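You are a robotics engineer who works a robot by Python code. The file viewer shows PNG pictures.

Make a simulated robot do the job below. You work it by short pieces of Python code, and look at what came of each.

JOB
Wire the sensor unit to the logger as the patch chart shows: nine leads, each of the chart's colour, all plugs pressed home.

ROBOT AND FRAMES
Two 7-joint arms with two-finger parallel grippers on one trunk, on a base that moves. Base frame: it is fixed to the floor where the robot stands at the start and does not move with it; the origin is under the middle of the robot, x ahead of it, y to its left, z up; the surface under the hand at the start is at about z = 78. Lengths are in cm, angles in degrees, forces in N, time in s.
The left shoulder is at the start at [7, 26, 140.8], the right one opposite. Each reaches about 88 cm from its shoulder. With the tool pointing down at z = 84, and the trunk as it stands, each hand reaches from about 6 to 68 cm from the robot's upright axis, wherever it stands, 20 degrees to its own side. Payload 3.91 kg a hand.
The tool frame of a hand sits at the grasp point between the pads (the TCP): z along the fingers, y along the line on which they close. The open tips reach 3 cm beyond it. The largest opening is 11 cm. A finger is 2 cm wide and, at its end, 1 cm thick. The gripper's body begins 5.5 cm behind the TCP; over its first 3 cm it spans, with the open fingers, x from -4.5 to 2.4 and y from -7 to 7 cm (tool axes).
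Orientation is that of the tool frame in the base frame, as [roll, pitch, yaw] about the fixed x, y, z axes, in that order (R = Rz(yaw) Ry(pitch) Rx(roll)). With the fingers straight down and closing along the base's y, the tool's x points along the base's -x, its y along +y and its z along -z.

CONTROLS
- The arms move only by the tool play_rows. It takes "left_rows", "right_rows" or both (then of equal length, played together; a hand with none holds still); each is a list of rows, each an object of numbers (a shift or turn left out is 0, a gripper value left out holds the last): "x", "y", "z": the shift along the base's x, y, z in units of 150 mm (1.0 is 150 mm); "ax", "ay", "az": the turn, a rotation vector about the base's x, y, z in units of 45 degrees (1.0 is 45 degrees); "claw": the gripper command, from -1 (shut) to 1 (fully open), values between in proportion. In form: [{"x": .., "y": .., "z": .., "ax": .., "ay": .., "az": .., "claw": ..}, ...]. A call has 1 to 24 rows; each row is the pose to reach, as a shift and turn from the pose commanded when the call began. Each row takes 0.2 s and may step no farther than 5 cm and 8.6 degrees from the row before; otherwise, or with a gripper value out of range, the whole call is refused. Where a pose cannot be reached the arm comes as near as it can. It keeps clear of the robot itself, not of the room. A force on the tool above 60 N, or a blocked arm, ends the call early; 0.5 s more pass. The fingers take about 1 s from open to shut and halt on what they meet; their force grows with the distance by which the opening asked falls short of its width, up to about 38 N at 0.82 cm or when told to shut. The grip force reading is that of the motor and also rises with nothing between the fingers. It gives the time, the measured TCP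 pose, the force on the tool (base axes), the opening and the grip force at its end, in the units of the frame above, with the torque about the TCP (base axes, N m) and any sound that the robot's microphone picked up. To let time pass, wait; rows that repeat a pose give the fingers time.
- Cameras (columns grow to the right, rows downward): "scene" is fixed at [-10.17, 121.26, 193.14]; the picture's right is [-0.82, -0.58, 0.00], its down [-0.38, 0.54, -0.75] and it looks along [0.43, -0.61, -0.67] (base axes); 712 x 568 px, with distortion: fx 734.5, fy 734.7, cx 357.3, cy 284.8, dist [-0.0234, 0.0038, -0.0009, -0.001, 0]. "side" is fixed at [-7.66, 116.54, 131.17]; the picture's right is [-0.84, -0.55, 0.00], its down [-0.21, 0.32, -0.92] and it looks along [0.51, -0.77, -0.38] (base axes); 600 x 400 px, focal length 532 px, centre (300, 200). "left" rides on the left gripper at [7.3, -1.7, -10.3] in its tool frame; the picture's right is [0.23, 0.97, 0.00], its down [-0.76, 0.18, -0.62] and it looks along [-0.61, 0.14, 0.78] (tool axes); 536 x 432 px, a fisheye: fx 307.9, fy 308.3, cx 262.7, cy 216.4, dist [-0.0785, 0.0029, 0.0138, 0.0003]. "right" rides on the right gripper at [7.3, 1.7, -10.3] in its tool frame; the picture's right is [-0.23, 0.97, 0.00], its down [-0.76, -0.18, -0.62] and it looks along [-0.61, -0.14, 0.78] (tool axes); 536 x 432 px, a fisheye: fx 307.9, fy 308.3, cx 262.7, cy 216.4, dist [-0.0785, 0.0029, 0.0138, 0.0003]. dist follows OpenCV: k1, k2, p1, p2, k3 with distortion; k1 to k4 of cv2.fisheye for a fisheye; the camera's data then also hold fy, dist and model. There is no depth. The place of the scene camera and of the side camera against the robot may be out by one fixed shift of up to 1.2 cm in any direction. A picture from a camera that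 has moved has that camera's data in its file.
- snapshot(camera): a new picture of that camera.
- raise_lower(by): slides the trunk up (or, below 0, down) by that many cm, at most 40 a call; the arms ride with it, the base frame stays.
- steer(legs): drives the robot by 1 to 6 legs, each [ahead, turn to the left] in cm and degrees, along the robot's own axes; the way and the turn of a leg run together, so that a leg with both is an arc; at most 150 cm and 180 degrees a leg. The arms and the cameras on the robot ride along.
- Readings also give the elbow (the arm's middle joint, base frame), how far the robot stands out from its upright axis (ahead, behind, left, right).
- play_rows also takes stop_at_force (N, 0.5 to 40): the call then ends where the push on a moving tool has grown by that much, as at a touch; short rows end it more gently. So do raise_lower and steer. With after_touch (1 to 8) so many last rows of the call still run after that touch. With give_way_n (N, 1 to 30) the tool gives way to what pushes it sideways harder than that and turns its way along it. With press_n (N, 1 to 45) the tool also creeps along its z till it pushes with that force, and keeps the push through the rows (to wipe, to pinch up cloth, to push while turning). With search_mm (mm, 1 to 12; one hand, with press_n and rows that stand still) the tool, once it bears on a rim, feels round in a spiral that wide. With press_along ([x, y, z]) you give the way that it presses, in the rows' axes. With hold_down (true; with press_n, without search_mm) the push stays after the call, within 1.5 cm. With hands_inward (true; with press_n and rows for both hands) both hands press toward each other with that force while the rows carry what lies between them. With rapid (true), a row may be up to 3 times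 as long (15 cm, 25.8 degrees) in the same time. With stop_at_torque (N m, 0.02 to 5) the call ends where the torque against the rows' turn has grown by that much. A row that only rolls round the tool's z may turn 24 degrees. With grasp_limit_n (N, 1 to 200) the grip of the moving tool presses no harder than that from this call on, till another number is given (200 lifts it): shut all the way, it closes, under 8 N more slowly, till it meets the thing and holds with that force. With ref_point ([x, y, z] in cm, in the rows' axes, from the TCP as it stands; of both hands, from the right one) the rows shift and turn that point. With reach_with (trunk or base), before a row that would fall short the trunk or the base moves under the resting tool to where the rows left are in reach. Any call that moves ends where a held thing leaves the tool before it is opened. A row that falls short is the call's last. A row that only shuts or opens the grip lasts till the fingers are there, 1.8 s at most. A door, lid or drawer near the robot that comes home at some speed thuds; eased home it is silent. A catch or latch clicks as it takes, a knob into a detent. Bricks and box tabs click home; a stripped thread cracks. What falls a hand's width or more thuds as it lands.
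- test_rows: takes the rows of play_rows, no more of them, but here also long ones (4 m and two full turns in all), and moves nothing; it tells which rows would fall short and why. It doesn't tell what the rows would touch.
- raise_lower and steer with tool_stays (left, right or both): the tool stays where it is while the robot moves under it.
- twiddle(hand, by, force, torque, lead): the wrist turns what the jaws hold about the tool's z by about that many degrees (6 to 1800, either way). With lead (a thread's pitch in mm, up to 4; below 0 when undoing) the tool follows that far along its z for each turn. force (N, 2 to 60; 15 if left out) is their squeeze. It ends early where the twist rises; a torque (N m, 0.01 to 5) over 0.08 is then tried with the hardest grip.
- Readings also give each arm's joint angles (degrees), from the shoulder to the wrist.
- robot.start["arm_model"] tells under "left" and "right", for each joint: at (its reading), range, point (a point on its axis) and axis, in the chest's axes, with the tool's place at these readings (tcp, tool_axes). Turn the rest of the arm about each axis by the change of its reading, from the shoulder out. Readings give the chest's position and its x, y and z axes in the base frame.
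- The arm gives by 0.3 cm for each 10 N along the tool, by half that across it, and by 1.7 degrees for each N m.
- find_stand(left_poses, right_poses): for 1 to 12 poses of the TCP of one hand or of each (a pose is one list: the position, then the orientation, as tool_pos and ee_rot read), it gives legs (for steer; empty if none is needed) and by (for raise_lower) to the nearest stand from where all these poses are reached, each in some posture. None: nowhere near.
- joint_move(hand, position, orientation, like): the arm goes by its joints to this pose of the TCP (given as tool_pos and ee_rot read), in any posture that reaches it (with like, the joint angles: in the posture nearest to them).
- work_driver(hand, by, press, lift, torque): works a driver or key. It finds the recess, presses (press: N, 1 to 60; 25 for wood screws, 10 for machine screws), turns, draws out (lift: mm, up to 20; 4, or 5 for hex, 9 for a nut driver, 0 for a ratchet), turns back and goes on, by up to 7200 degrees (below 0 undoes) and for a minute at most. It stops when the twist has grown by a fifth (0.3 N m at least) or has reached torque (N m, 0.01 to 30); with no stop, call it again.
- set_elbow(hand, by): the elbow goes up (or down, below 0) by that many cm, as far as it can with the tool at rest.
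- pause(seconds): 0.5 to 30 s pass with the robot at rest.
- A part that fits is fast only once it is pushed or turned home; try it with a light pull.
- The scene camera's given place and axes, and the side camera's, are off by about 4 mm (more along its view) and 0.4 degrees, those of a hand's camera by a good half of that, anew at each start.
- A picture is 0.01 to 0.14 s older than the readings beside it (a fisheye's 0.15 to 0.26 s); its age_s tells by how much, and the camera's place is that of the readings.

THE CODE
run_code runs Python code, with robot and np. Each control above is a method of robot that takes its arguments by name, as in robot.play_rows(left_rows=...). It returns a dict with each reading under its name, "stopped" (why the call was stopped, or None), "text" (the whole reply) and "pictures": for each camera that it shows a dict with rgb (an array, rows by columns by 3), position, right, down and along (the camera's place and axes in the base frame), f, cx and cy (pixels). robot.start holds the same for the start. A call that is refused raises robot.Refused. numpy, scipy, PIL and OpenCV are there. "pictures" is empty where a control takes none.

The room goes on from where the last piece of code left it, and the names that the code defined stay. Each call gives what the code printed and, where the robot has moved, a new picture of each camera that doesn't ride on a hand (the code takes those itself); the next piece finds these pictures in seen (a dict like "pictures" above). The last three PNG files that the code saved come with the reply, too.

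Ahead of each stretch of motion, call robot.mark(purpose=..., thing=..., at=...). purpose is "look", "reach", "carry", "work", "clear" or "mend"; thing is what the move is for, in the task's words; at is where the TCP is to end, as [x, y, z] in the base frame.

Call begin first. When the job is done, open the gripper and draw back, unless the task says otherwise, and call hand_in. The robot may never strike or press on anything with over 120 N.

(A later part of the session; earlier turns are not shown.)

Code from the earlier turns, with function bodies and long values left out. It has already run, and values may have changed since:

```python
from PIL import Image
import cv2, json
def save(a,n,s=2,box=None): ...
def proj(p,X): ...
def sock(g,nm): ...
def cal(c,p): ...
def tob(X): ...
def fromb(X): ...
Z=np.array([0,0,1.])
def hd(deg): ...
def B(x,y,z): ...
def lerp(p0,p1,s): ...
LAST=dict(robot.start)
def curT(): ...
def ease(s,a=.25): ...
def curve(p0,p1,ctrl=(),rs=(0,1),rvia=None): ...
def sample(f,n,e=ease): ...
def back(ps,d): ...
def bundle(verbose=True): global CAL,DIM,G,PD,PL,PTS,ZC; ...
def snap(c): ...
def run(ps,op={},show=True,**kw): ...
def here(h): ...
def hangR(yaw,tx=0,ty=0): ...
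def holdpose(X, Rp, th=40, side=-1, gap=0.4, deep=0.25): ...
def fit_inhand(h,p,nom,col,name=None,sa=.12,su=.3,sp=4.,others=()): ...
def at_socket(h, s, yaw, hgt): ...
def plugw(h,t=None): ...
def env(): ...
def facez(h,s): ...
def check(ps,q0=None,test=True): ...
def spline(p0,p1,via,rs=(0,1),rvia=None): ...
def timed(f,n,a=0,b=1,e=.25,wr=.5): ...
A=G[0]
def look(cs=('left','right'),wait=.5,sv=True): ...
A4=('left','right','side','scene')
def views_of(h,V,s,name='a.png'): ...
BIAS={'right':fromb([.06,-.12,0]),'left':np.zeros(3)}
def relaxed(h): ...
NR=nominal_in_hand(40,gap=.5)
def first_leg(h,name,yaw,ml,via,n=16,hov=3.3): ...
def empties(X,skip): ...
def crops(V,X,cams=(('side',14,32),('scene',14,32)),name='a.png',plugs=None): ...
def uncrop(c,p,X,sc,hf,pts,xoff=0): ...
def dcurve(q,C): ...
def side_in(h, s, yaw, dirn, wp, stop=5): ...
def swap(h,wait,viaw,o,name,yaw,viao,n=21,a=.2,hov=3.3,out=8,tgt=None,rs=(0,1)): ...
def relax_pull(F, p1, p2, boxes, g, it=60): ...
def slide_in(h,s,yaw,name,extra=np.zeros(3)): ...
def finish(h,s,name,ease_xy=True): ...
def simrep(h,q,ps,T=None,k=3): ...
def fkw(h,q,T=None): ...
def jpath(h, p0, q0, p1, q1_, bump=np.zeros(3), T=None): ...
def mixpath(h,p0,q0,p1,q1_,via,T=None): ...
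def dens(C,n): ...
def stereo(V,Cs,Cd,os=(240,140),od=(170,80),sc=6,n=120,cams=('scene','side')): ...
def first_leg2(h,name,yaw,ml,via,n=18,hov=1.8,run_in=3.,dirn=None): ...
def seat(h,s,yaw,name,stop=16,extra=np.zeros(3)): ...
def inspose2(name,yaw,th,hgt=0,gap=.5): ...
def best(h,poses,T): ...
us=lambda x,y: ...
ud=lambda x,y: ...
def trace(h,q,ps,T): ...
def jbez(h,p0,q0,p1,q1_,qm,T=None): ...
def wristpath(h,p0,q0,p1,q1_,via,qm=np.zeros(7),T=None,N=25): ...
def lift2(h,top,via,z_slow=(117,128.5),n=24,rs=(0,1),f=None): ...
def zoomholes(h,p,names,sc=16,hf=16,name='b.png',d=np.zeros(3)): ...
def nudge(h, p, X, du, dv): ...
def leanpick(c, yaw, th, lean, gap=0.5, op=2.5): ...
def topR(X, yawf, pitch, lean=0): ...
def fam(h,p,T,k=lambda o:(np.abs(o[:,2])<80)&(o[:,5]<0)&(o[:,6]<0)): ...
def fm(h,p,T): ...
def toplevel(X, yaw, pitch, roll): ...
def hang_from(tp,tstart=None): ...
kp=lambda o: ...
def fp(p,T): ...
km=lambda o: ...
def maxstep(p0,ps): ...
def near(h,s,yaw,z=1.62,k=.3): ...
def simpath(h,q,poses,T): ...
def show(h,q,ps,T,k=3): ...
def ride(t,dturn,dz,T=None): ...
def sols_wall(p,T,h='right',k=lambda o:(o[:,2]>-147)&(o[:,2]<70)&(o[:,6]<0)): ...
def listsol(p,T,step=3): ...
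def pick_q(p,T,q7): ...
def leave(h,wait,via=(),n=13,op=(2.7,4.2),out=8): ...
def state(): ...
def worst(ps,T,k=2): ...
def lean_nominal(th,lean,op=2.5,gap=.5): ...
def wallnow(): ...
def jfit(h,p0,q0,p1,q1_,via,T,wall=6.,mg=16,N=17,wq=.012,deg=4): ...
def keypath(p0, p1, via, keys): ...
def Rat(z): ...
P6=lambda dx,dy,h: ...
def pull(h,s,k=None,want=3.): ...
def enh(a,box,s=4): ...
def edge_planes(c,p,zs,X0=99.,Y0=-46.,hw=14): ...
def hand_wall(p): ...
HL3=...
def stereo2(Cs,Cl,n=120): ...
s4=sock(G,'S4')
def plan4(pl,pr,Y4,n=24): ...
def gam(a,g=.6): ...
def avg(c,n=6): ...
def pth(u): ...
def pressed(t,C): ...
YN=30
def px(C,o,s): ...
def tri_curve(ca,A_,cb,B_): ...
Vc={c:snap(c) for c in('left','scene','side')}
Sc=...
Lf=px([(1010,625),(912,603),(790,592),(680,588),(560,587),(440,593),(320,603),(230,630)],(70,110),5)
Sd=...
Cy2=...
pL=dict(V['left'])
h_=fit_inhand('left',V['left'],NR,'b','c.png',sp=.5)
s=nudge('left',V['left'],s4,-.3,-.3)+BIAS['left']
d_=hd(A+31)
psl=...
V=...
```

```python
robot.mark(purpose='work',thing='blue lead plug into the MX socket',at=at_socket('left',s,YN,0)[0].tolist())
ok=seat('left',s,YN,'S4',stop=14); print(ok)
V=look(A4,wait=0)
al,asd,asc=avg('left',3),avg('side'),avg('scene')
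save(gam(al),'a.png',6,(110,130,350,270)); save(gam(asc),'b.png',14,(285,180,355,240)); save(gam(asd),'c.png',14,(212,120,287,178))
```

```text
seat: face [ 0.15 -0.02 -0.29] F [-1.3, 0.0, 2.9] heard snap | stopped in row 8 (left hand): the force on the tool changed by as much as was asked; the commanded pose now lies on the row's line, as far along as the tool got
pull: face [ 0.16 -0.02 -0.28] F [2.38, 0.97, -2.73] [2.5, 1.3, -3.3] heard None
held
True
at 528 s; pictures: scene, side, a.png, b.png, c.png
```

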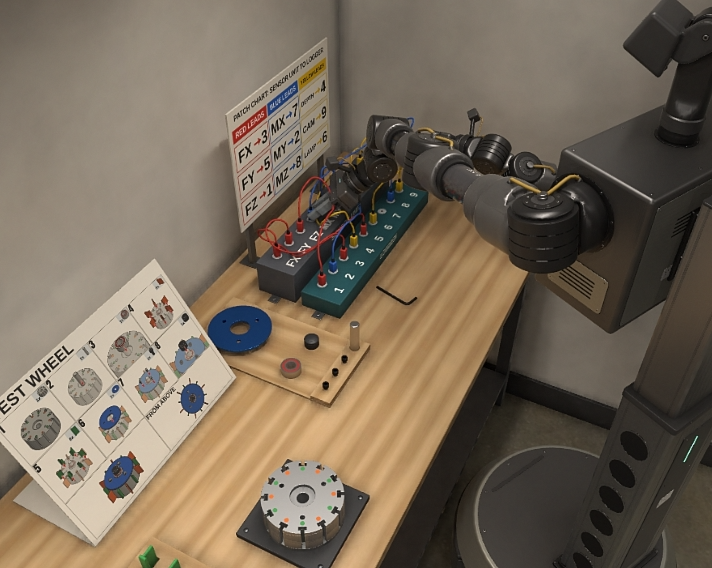

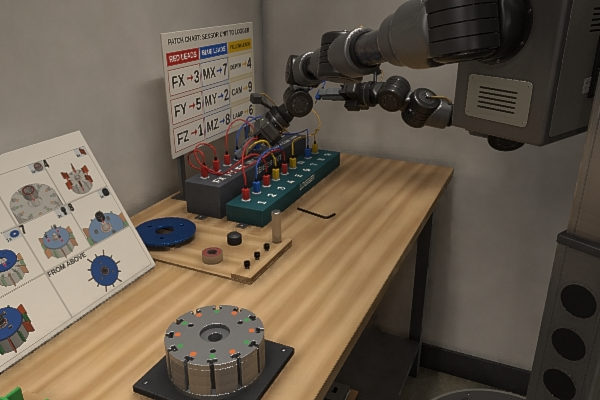

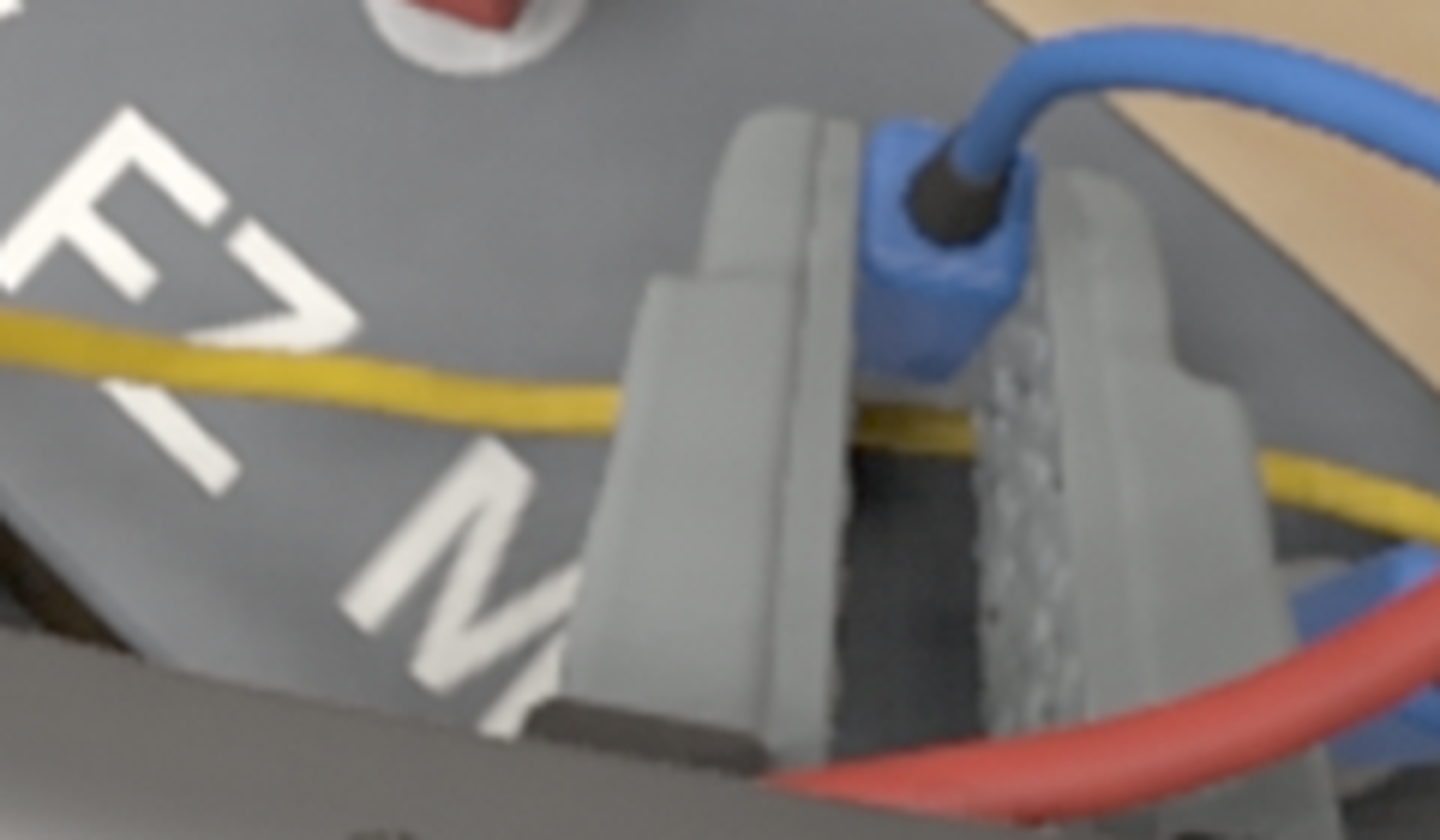

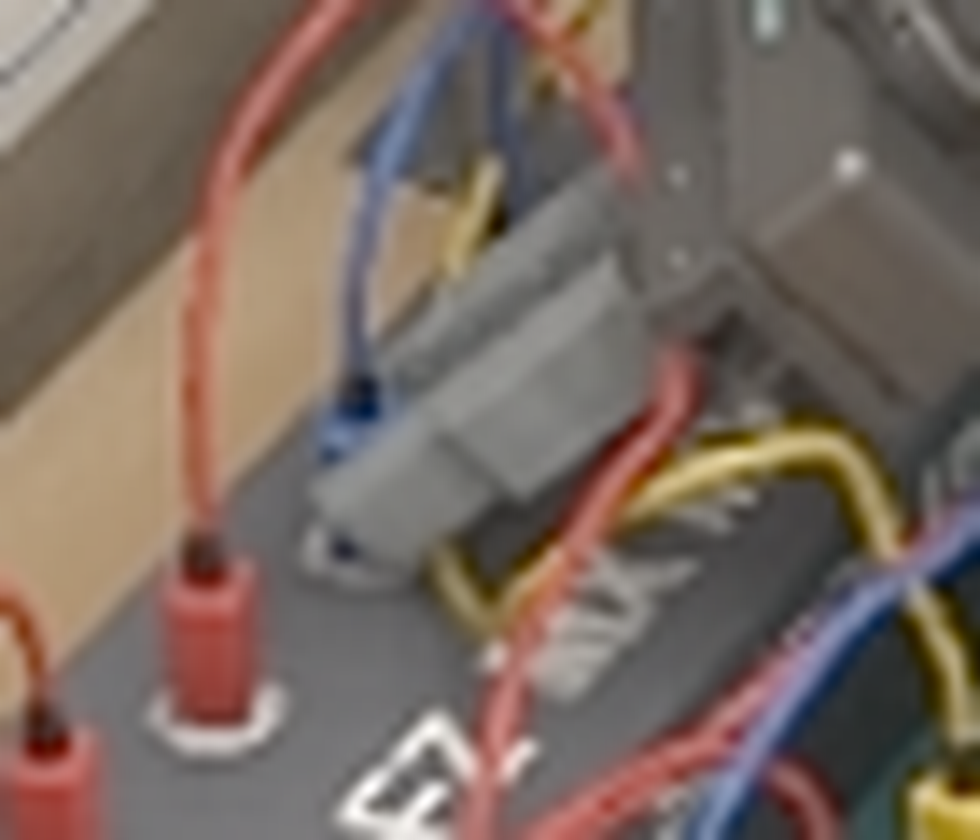

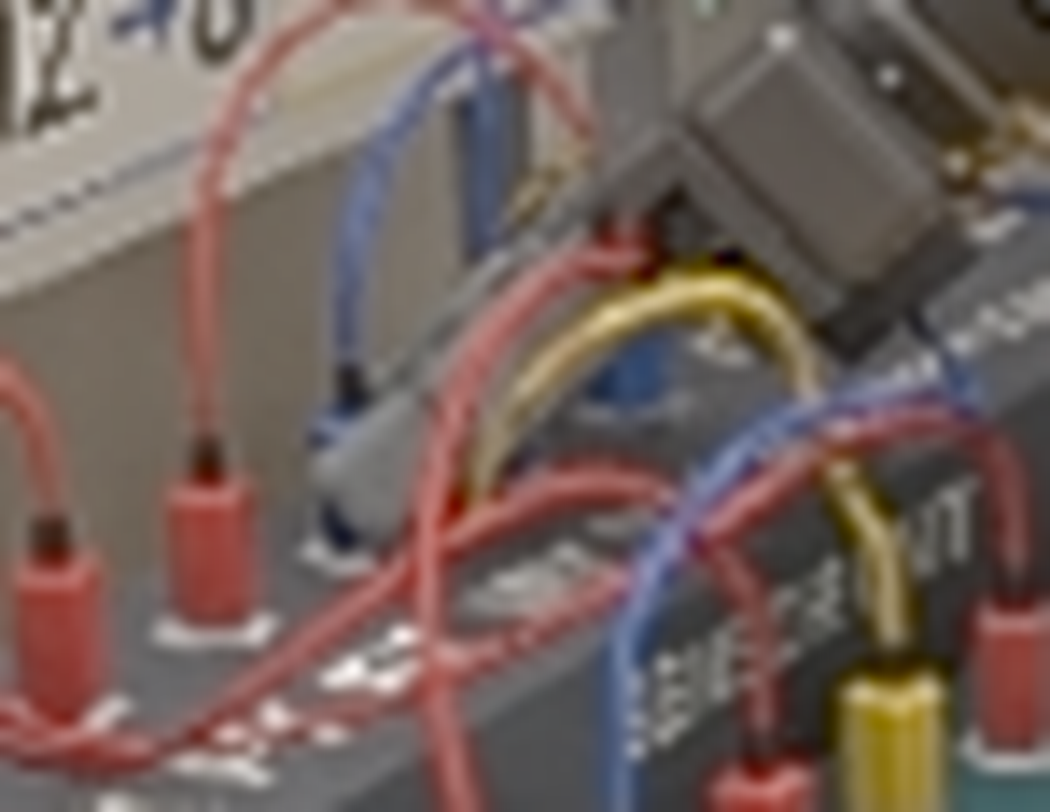

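```python
p0=relaxed('left')
end=(back(p0,11)[0]+fromb([0,1.5,1.5]),lerp(p0,at_socket('left',s4,0,0),.3)[1])
ph=[p0,p0,p0]+sample(curve(p0,end,[back(p0,7)[0]],rs=(.45,1)),9,lambda s:ease(s,.3))
ok=check({'left':ph}); print(tob(end[0]))
if ok:
    robot.mark(purpose='clear',thing='blue lead plug in the MX socket',at=end[0].tolist())
    r=run({'left':ph},{'left':[None]+[2.4]*(len(ph)-1)})
    V=look(A4,wait=1)
    save(gam(avg('side',3)),'c.png',7,(180,70,340,200))
```

```text
sim left 12 q [  52.    6.  -39.   76.  -44. -111.  -64.] err 0.0 marg 0 elb [ 51.  18. 104.] wall 30 chart 8 low 95
arm gap 1.3 at row 8
test: every row is in reach steps True
[73.53 -4.24 98.27]
at 528 s; pictures: scene, side
```

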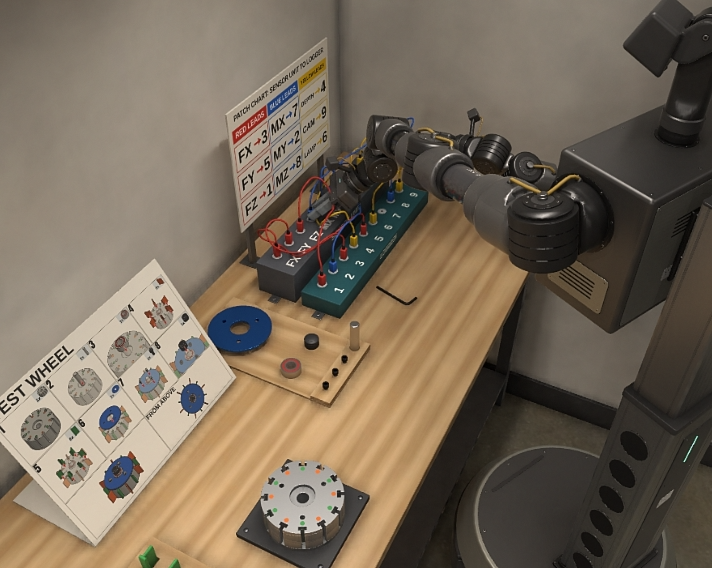

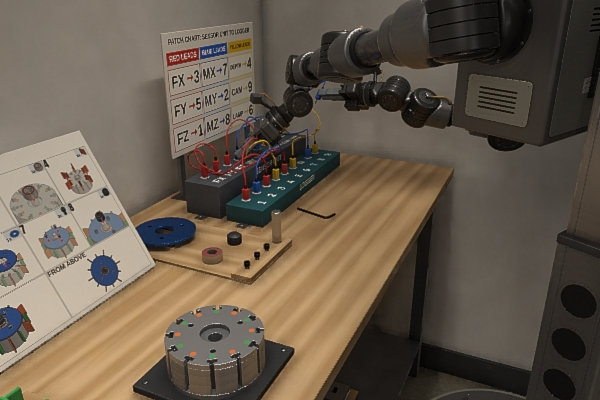

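```python
p0=relaxed('left'); R0e=at_socket('left',s4,-2,0)[1]
for e_,c_,rs_ in ((B(73,-1.5,98.8),6,(.25,1)),(B(72.5,-.5,99),5,(.2,.9))):
    end=(e_,R0e); ph=[p0,p0,p0]+sample(curve(p0,end,[back(p0,c_)[0]],rs=rs_),10,lambda s:ease(s,.3))
    ok=check({'left':ph}); print(maxstep(p0,ph)); q=show('left',LAST['left_joint angles'],ph,curT(),2)
    print([(p[1].T@(s4+Z*1.4-p[0])).round(1).tolist() for p in ph[3:8]])
```

```text
sim left 13 q [  43.   11.  -25.   94.  -62. -100.  -75.] err 0.0 marg 14 elb [ 50.  23. 100.] wall 31 chart 8 low 94
arm gap 3.3 at row 6
test: every row is in reach steps True
(np.float64(1.7983928473319162), np.float64(7.533095059669242))
  0 [81. -2. 90.] [  77   -8 -106   16  -69  -40   -7] e0.0 m14 elb [ 51.   7. 116.] j5 [ 67.  -9. 110.] wall 31.9
  2 [81. -2. 90.] [  77   -8 -106   16  -69  -40   -7] e0.0 m14 elb [ 51.   7. 116.] j5 [ 67.  -9. 110.] wall 31.9
  4 [80. -2. 90.] [ 75  -2 -85  25 -69 -60 -13] e0.0 m15 elb [ 53.  10. 115.] j5 [ 68.  -7. 110.] wall 31.5
  6 [78. -3. 93.] [ 64   5 -52  48 -68 -93 -29] e0.0 m15 elb [ 54.  15. 110.] j5 [ 68.  -4. 110.] wall 31.5
  8 [76. -3. 95.] [  54    9  -39   72  -69 -100  -46] e0.0 m15 elb [ 53.  20. 105.] j5 [ 65.   0. 111.] wall 34.5
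  10 [74. -2. 98.] [  46   10  -27   89  -69 -100  -65] e0.0 m15 elb [ 51.  22. 101.] j5 [ 62.   5. 112.] wall 36.5
  12 [73. -2. 99.] [  43   11  -25   94  -62 -100  -75] e0.0 m15 elb [ 50.  23. 100.] j5 [ 61.   6. 112.] wall 37.1
[[-0.0, -0.1, 2.7], [-0.0, -0.1, 3.5], [-0.1, 0.1, 5.1], [-0.3, 0.1, 6.7], [-0.6, -0.1, 8.3]]
sim left 13 q [  41.   13.  -28.   99.  -48. -100.  -86.] err 0.0 marg 14 elb [50. 25. 99.] wall 31 chart 8 low 93
arm gap 3.9 at row 6
test: every row is in reach steps True
(np.float64(2.032677332698304), np.float64(8.144618227528913))
  0 [81. -2. 90.] [  77   -8 -106   16  -69  -40   -7] e0.0 m14 elb [ 51.   7. 116.] j5 [ 67.  -9. 110.] wall 31.9
  2 [81. -2. 90.] [  77   -8 -106   16  -69  -40   -7] e0.0 m14 elb [ 51.   7. 116.] j5 [ 67.  -9. 110.] wall 31.9
  4 [80. -2. 90.] [ 75  -3 -87  25 -69 -58 -12] e0.0 m15 elb [ 53.   9. 115.] j5 [ 68.  -7. 110.] wall 31.6
  6 [78. -2. 92.] [ 63   7 -53  51 -67 -91 -30] e0.0 m16 elb [ 54.  16. 109.] j5 [ 68.  -3. 110.] wall 32.4
  8 [76. -2. 95.] [ 53  12 -40  76 -69 -96 -48] e0.0 m15 elb [ 53.  21. 104.] j5 [ 65.   2. 111.] wall 35.5
  10 [73. -1. 98.] [ 44  11 -25  92 -69 -99 -69] e0.0 m15 elb [ 50.  23. 100.] j5 [ 62.   7. 112.] wall 37.7
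  12 [72. -1. 99.] [  41   13  -28   99  -48 -100  -86] e0.0 m15 elb [50. 25. 99.] j5 [ 60.   8. 111.] wall 38.1
[[-0.0, -0.1, 2.7], [-0.0, -0.0, 3.4], [-0.1, 0.1, 4.7], [-0.4, 0.1, 6.3], [-0.7, -0.1, 7.9]]
at 528 s; pictures: scene, side
```

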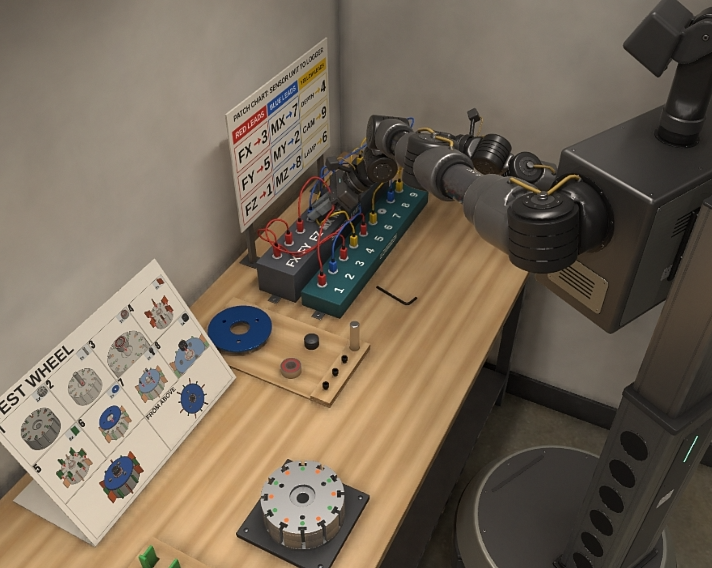

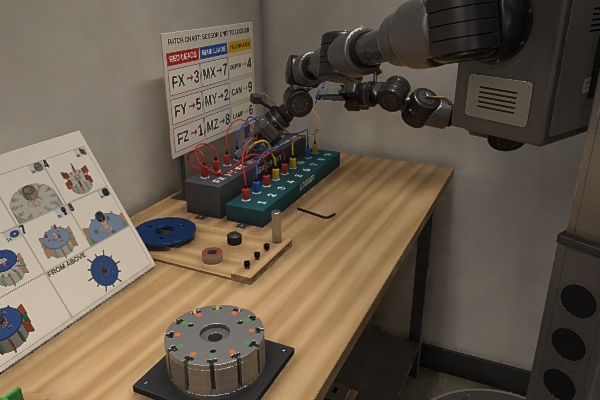

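```python
robot.mark(purpose='clear',thing='blue lead plug in the MX socket',at=end[0].tolist())
r=run({'left':ph},{'left':[None]+[2.4]*(len(ph)-1)})
V=look(A4,wait=1)
save(gam(avg('side',3)),'c.png',7,(180,70,340,200))
```

```text
t 530.9 stopped None chest [  4.15  10.76 124.71]
  left posB [72.32 -0.73 98.99] rot [179.9, -49.5, 5.9] F [0.1, 0.1, -0.3] open 2.36 gf 0.1 q [ 101.   12. -123.   94.  -75.  -39.   21.] elbB [ 58.  18. 130.]
  extra {"left joints allow a turn about the tool's z of": [200.0, -150.0]}
at 532 s; pictures: scene, side, l.png, r.png, c.png
```

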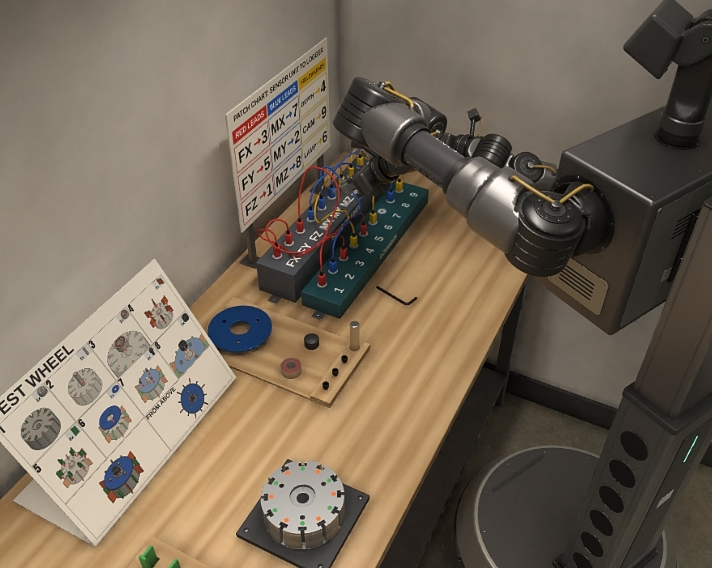

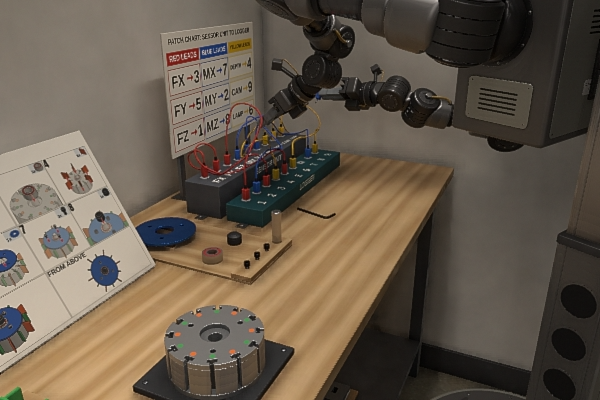

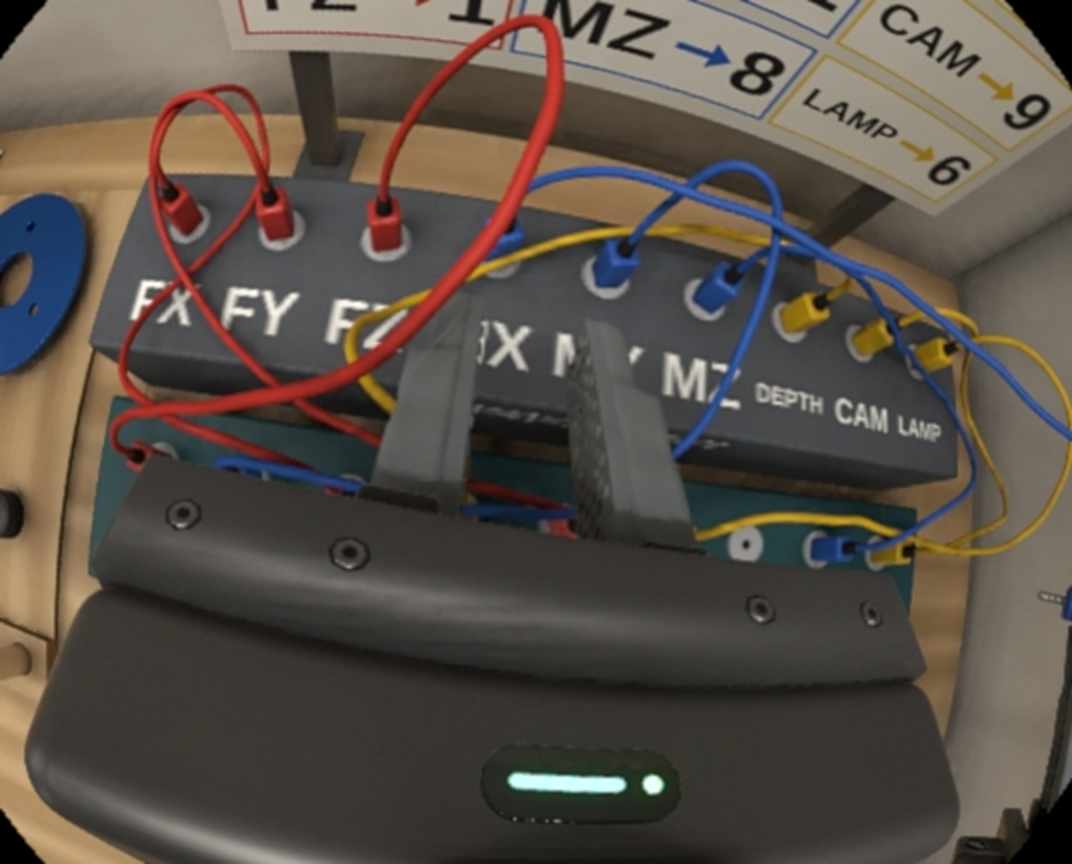

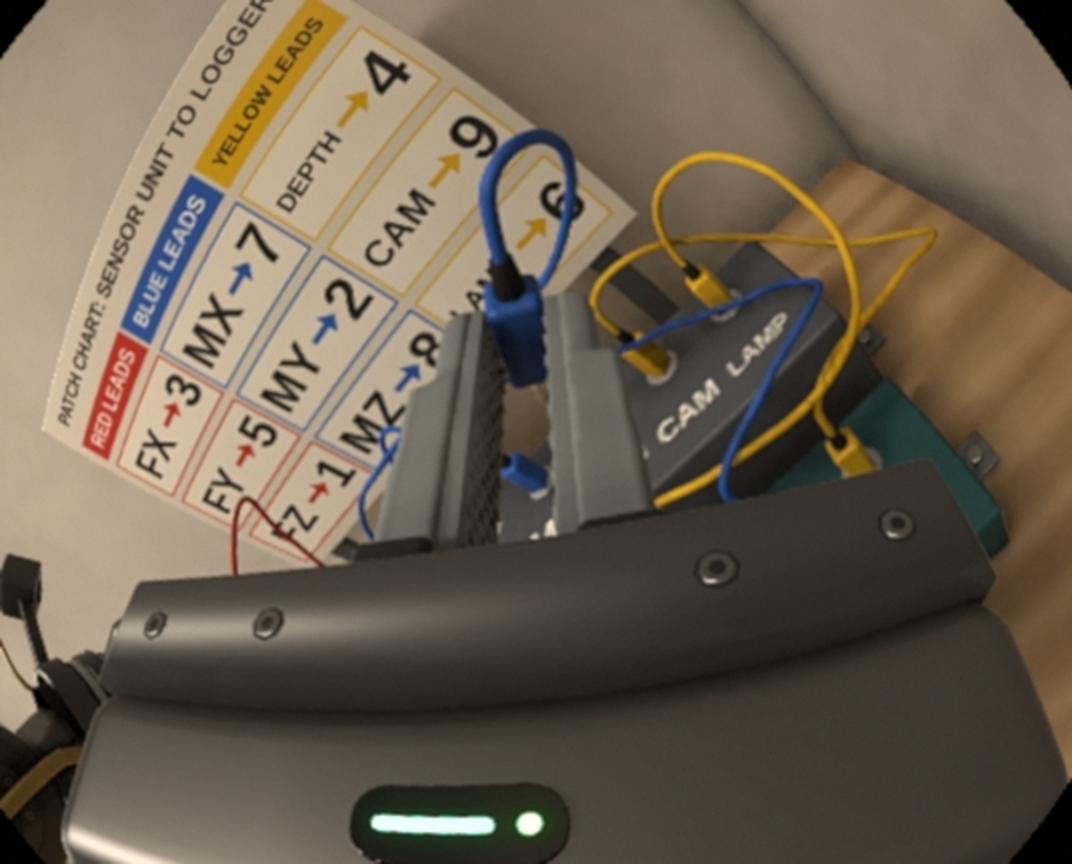

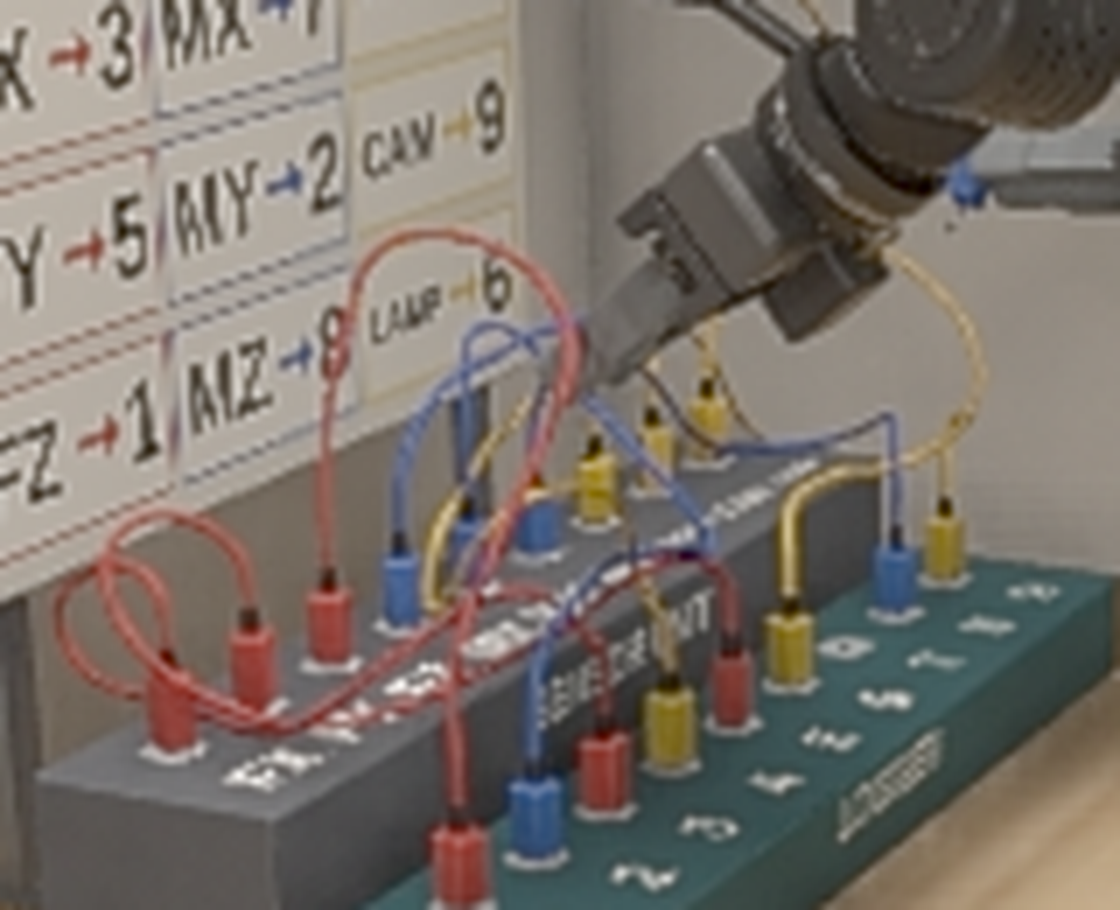

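```python
pl=here('left'); pr=here('right'); n=17
WL=holdpose(B(59.5,-1,105),hangR(A-42),gap=.5)
ph=timed(spline(pl,WL,[back(pl,4)[0]+fromb([0,.2,0]),B(63.5,0,105.3)],rs=(.1,1)),n,0,.75,e=.28)
Y7=5; l7=sock(G,'L7'); t7=at_socket('right',l7,Y7,2.5)
po=timed(spline(pr,t7,[B(61.3,-20,95),B(62.3,-17.3,89),B(65,-16.7,87.6)],rs=(0,.75)),n,.12,e=.25)
ps={'left':ph,'right':po}; ok=check(ps); print(maxstep(pl,ph),maxstep(pr,po)); q=show('right',LAST['right_joint angles'],po+[at_socket('right',l7,Y7,-.9)],curT(),4); q=show('left',LAST['left_joint angles'],ph,curT(),4)
print([round(tob(plugw('right',p)[0]+plugw('right',p)[1][:,0]*2.7)[2],1) for p in po[8:]])
```

```text
sim left 17 q [ 118.   23. -126.  135.  -55.  -48.   -1.] err 0.0 marg 9 elb [ 57.  27. 140.] wall 38 chart 17 low 104
sim right 17 q [  41.    6.  -65.   68.   10.  -20. -139.] err 0.0 marg 29 elb [ 21. -29.  97.] wall 7 chart 21 low 87
arm gap 8.8 at row 2
test: every row is in reach steps True
(np.float64(1.8512591822561675), np.float64(4.966144614334687)) (np.float64(2.5051407038196296), np.float64(4.576489727733243))
  1 [ 65. -23. 102.] [  36   10  -49   93   16  -36 -119] e0.0 m32 elb [ 18. -30.  95.] j5 [ 39. -22. 100.] wall 9.7
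  5 [ 63. -21.  99.] [  34   13  -53   94   16  -34 -124] e0.0 m35 elb [ 16. -31.  95.] j5 [ 37. -22.  98.] wall 8.7
  9 [ 61. -19.  93.] [  34   16  -60   92   13  -31 -134] e0.0 m38 elb [ 14. -33.  95.] j5 [ 35. -22.  95.] wall 7.1
  13 [ 65. -17.  88.] [  38   11  -65   77   11  -24 -140] e0.0 m31 elb [ 18. -30.  96.] j5 [ 39. -21.  92.] wall 9.4
  17 [ 68. -16.  84.] [  39    4  -66   61   11  -15 -139] e0.0 m27 elb [ 21. -27.  96.] j5 [ 42. -20.  89.] wall 12.7
  0 [72. -1. 99.] [ 104   10 -129   96  -71  -36   23] e0.0 m13 elb [ 57.  18. 132.] j5 [ 56.  -2. 119.] wall 38.0
  4 [ 67.  -0. 103.] [ 113   12 -131  113  -68  -39   24] e0.0 m16 elb [ 56.  19. 137.] j5 [ 51.   2. 123.] wall 39.8
  8 [ 62.   0. 106.] [ 117   21 -128  128  -58  -46    5] e0.0 m15 elb [ 57.  25. 139.] j5 [ 49.   8. 126.] wall 42.6
  12 [ 58.   0. 107.] [ 118   23 -126  135  -55  -48   -1] e0.0 m8 elb [ 57.  27. 140.] j5 [ 47.  10. 127.] wall 43.7
  16 [ 58.   0. 107.] [ 118   23 -126  135  -55  -48   -1] e0.0 m8 elb [ 57.  27. 140.] j5 [ 47.  10. 127.] wall 43.7
[np.float64(91.3), np.float64(89.9), np.float64(88.3), np.float64(86.8), np.float64(85.3), np.float64(84.1), np.float64(83.8), np.float64(83.7), np.float64(83.7)]
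at 532 s; pictures: scene, side
```

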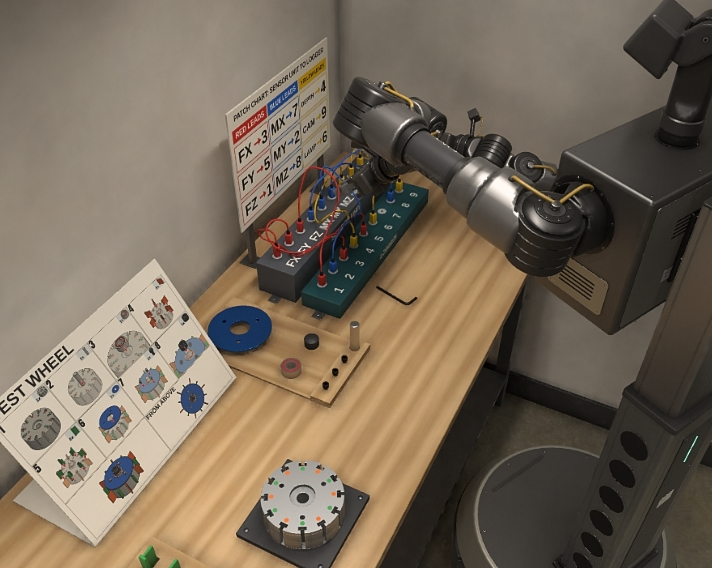

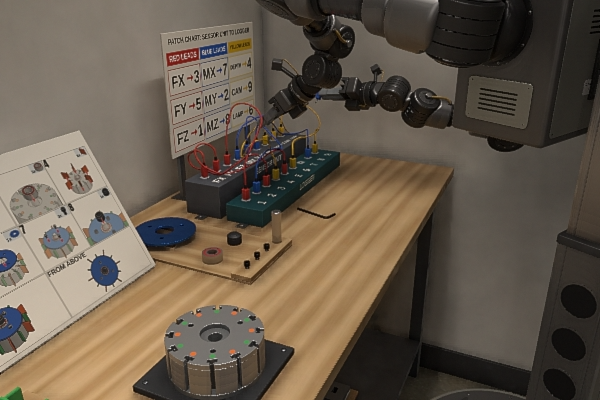

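```python
WL=holdpose(B(60.5,-2,105),hangR(A-38),gap=.5)
ph=timed(spline(pl,WL,[back(pl,4)[0]+fromb([0,.2,0]),B(64,-.5,105.2)],rs=(.1,1)),n,0,.75,e=.28)
ps={'left':ph,'right':po}
if check(ps):
    robot.mark(purpose='carry',thing='blue lead plug to logger socket 7',at=t7[0].tolist())
    r=run(ps,{'left':[2.4]*5+list(np.linspace(2.4,8,8))+[8]*(n-13)})
    V=look(A4); s=l7; print(facez('right',s)); views_of('right',V,s)
```

```text
sim left 17 q [ 118.   19. -127.  132.  -58.  -46.    7.] err 0.0 marg 10 elb [ 56.  24. 140.] wall 38 chart 17 low 104
sim right 17 q [  41.    6.  -65.   68.   10.  -20. -139.] err 0.0 marg 29 elb [ 21. -29.  97.] wall 7 chart 21 low 87
arm gap 8.9 at row 2
test: every row is in reach steps True
t 535.8 stopped None chest [  4.23  10.84 124.94]
  left posB [ 58.87  -0.69 106.89] rot [-179.6, -50.1, -29.7] F [-0.2, -0.3, 0.2] open 8.0 gf 0.1 q [ 113.   22. -120.  132.  -67.  -47.    8.] elbB [ 58.  25. 138.]
  right posB [ 67.63 -16.43  87.39] rot [179.5, -75.1, 13.7] F [-1.3, 0.6, -0.7] open 1.31 gf 38.3 q [  41.    6.  -66.   68.   10.  -20. -139.] elbB [ 20. -28.  97.]
  extra {"left joints allow a turn about the tool's z of": [180.0, -160.0], "right joints allow a turn about the tool's z of": [110.0, -100.0]}
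[-0.02 -0.04  2.5 ]
at 536 s; pictures: scene, side, l.png, r.png, a.png
```

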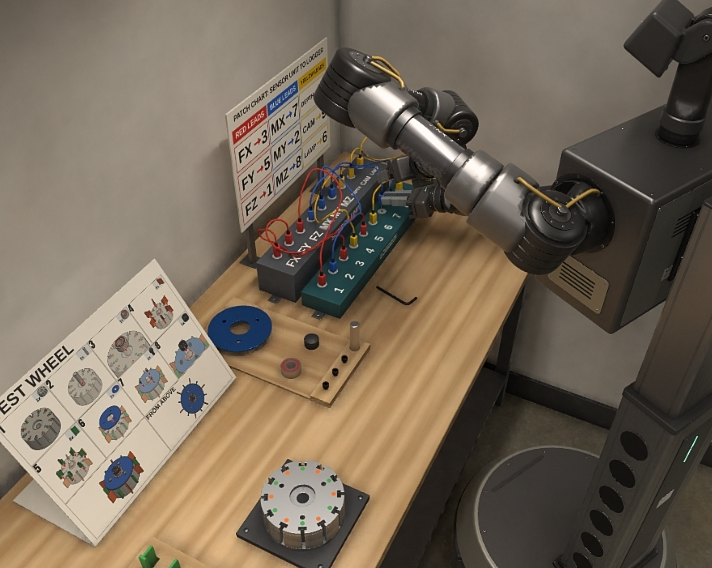

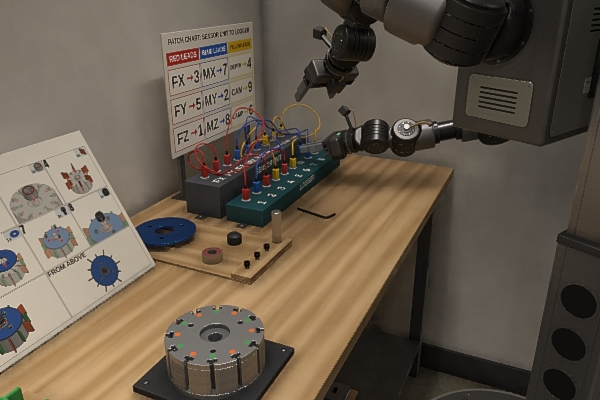

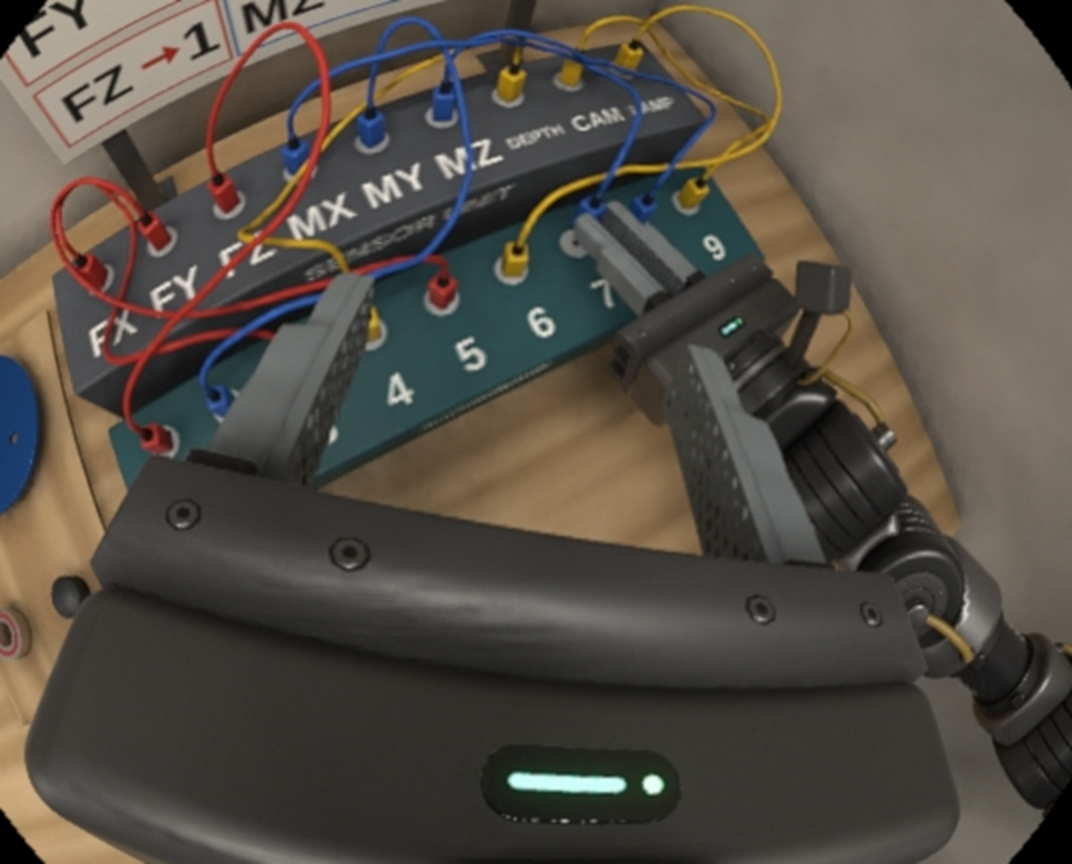

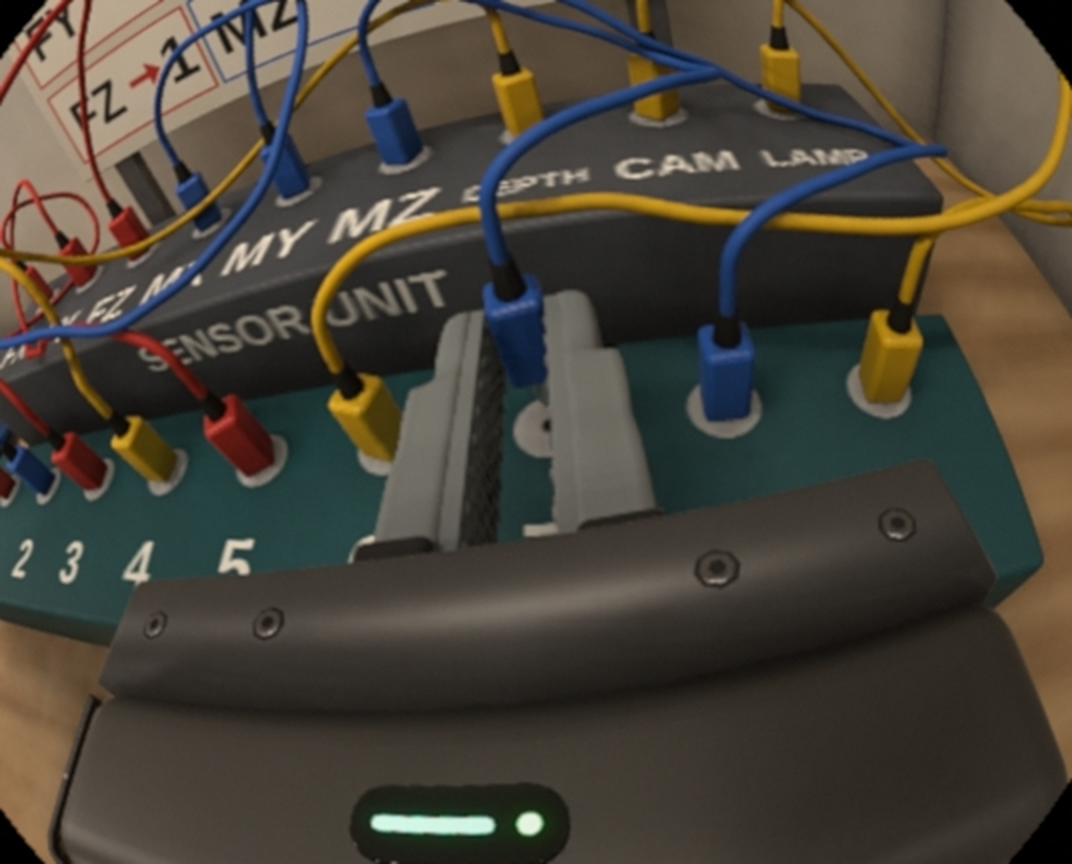

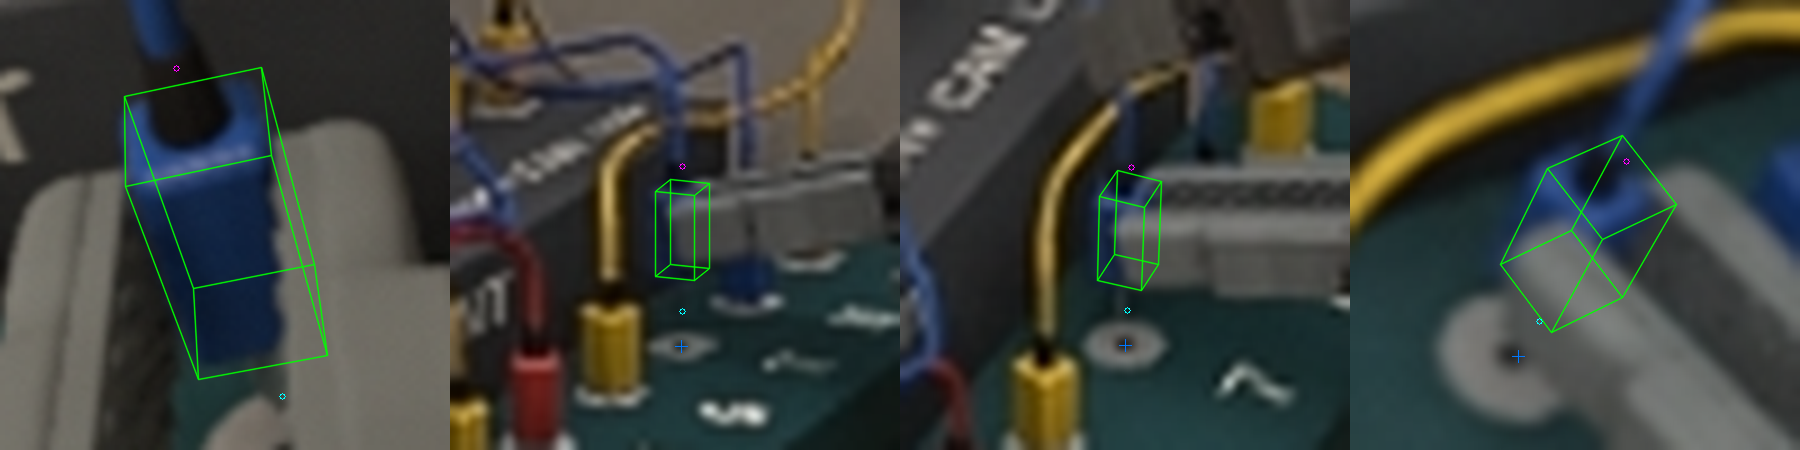

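```python
P={c:dict(snap(c)) for c in A4}
for c in A4: P[c]['rgb']=gam(avg(c,14),.6)
X,Rp=plugw('right'); tipw=X+Rp[:,0]*2.7
def zoom(c,Xc,hf,sc,marks):
    pc=cal(c,P[c]); u,v=proj(pc,Xc); x0,y0=int(u)-hf,int(v)-hf
    a=P[c]['rgb'][y0:y0+2*hf,x0:x0+2*hf].astype(float); lo,hi=np.percentile(a,[1,99]); a=np.clip((a-lo)/(hi-lo),0,1)*255
    im=cv2.resize(a.astype(np.uint8),None,fx=sc,fy=sc,interpolation=cv2.INTER_CUBIC)
    for M,col in marks:
        q=(proj(pc,M)-[x0,y0]+.5)*sc-.5; cv2.circle(im,(int(q[0]),int(q[1])),3,col,-1); print(c,q.round(0),end=' ')
    print((x0,y0)); return im
mk=[(tipw,(255,0,0)),(l7,(0,255,0)),(X+Rp[:,0]*1.4,(255,255,0))]
Image.fromarray(np.hstack([zoom('right',(tipw+l7)/2,24,12,mk),zoom('side',tipw,9,32,mk),zoom('scene',tipw,9,32,mk)])).save('a.png')
zoomholes('right',P['right'],['L6','L7','L8','L9'],sc=10,hf=24)
```

```text
right [280. 228.] right [319. 377.] right [223.  47.] (250, 181)
side [315. 305.] side [311. 433.] side [315. 167.] (291, 149)
scene [328. 334.] scene [320. 459.] scene [331. 199.] (372, 197)
at 536 s; pictures: a.png, b.png
```

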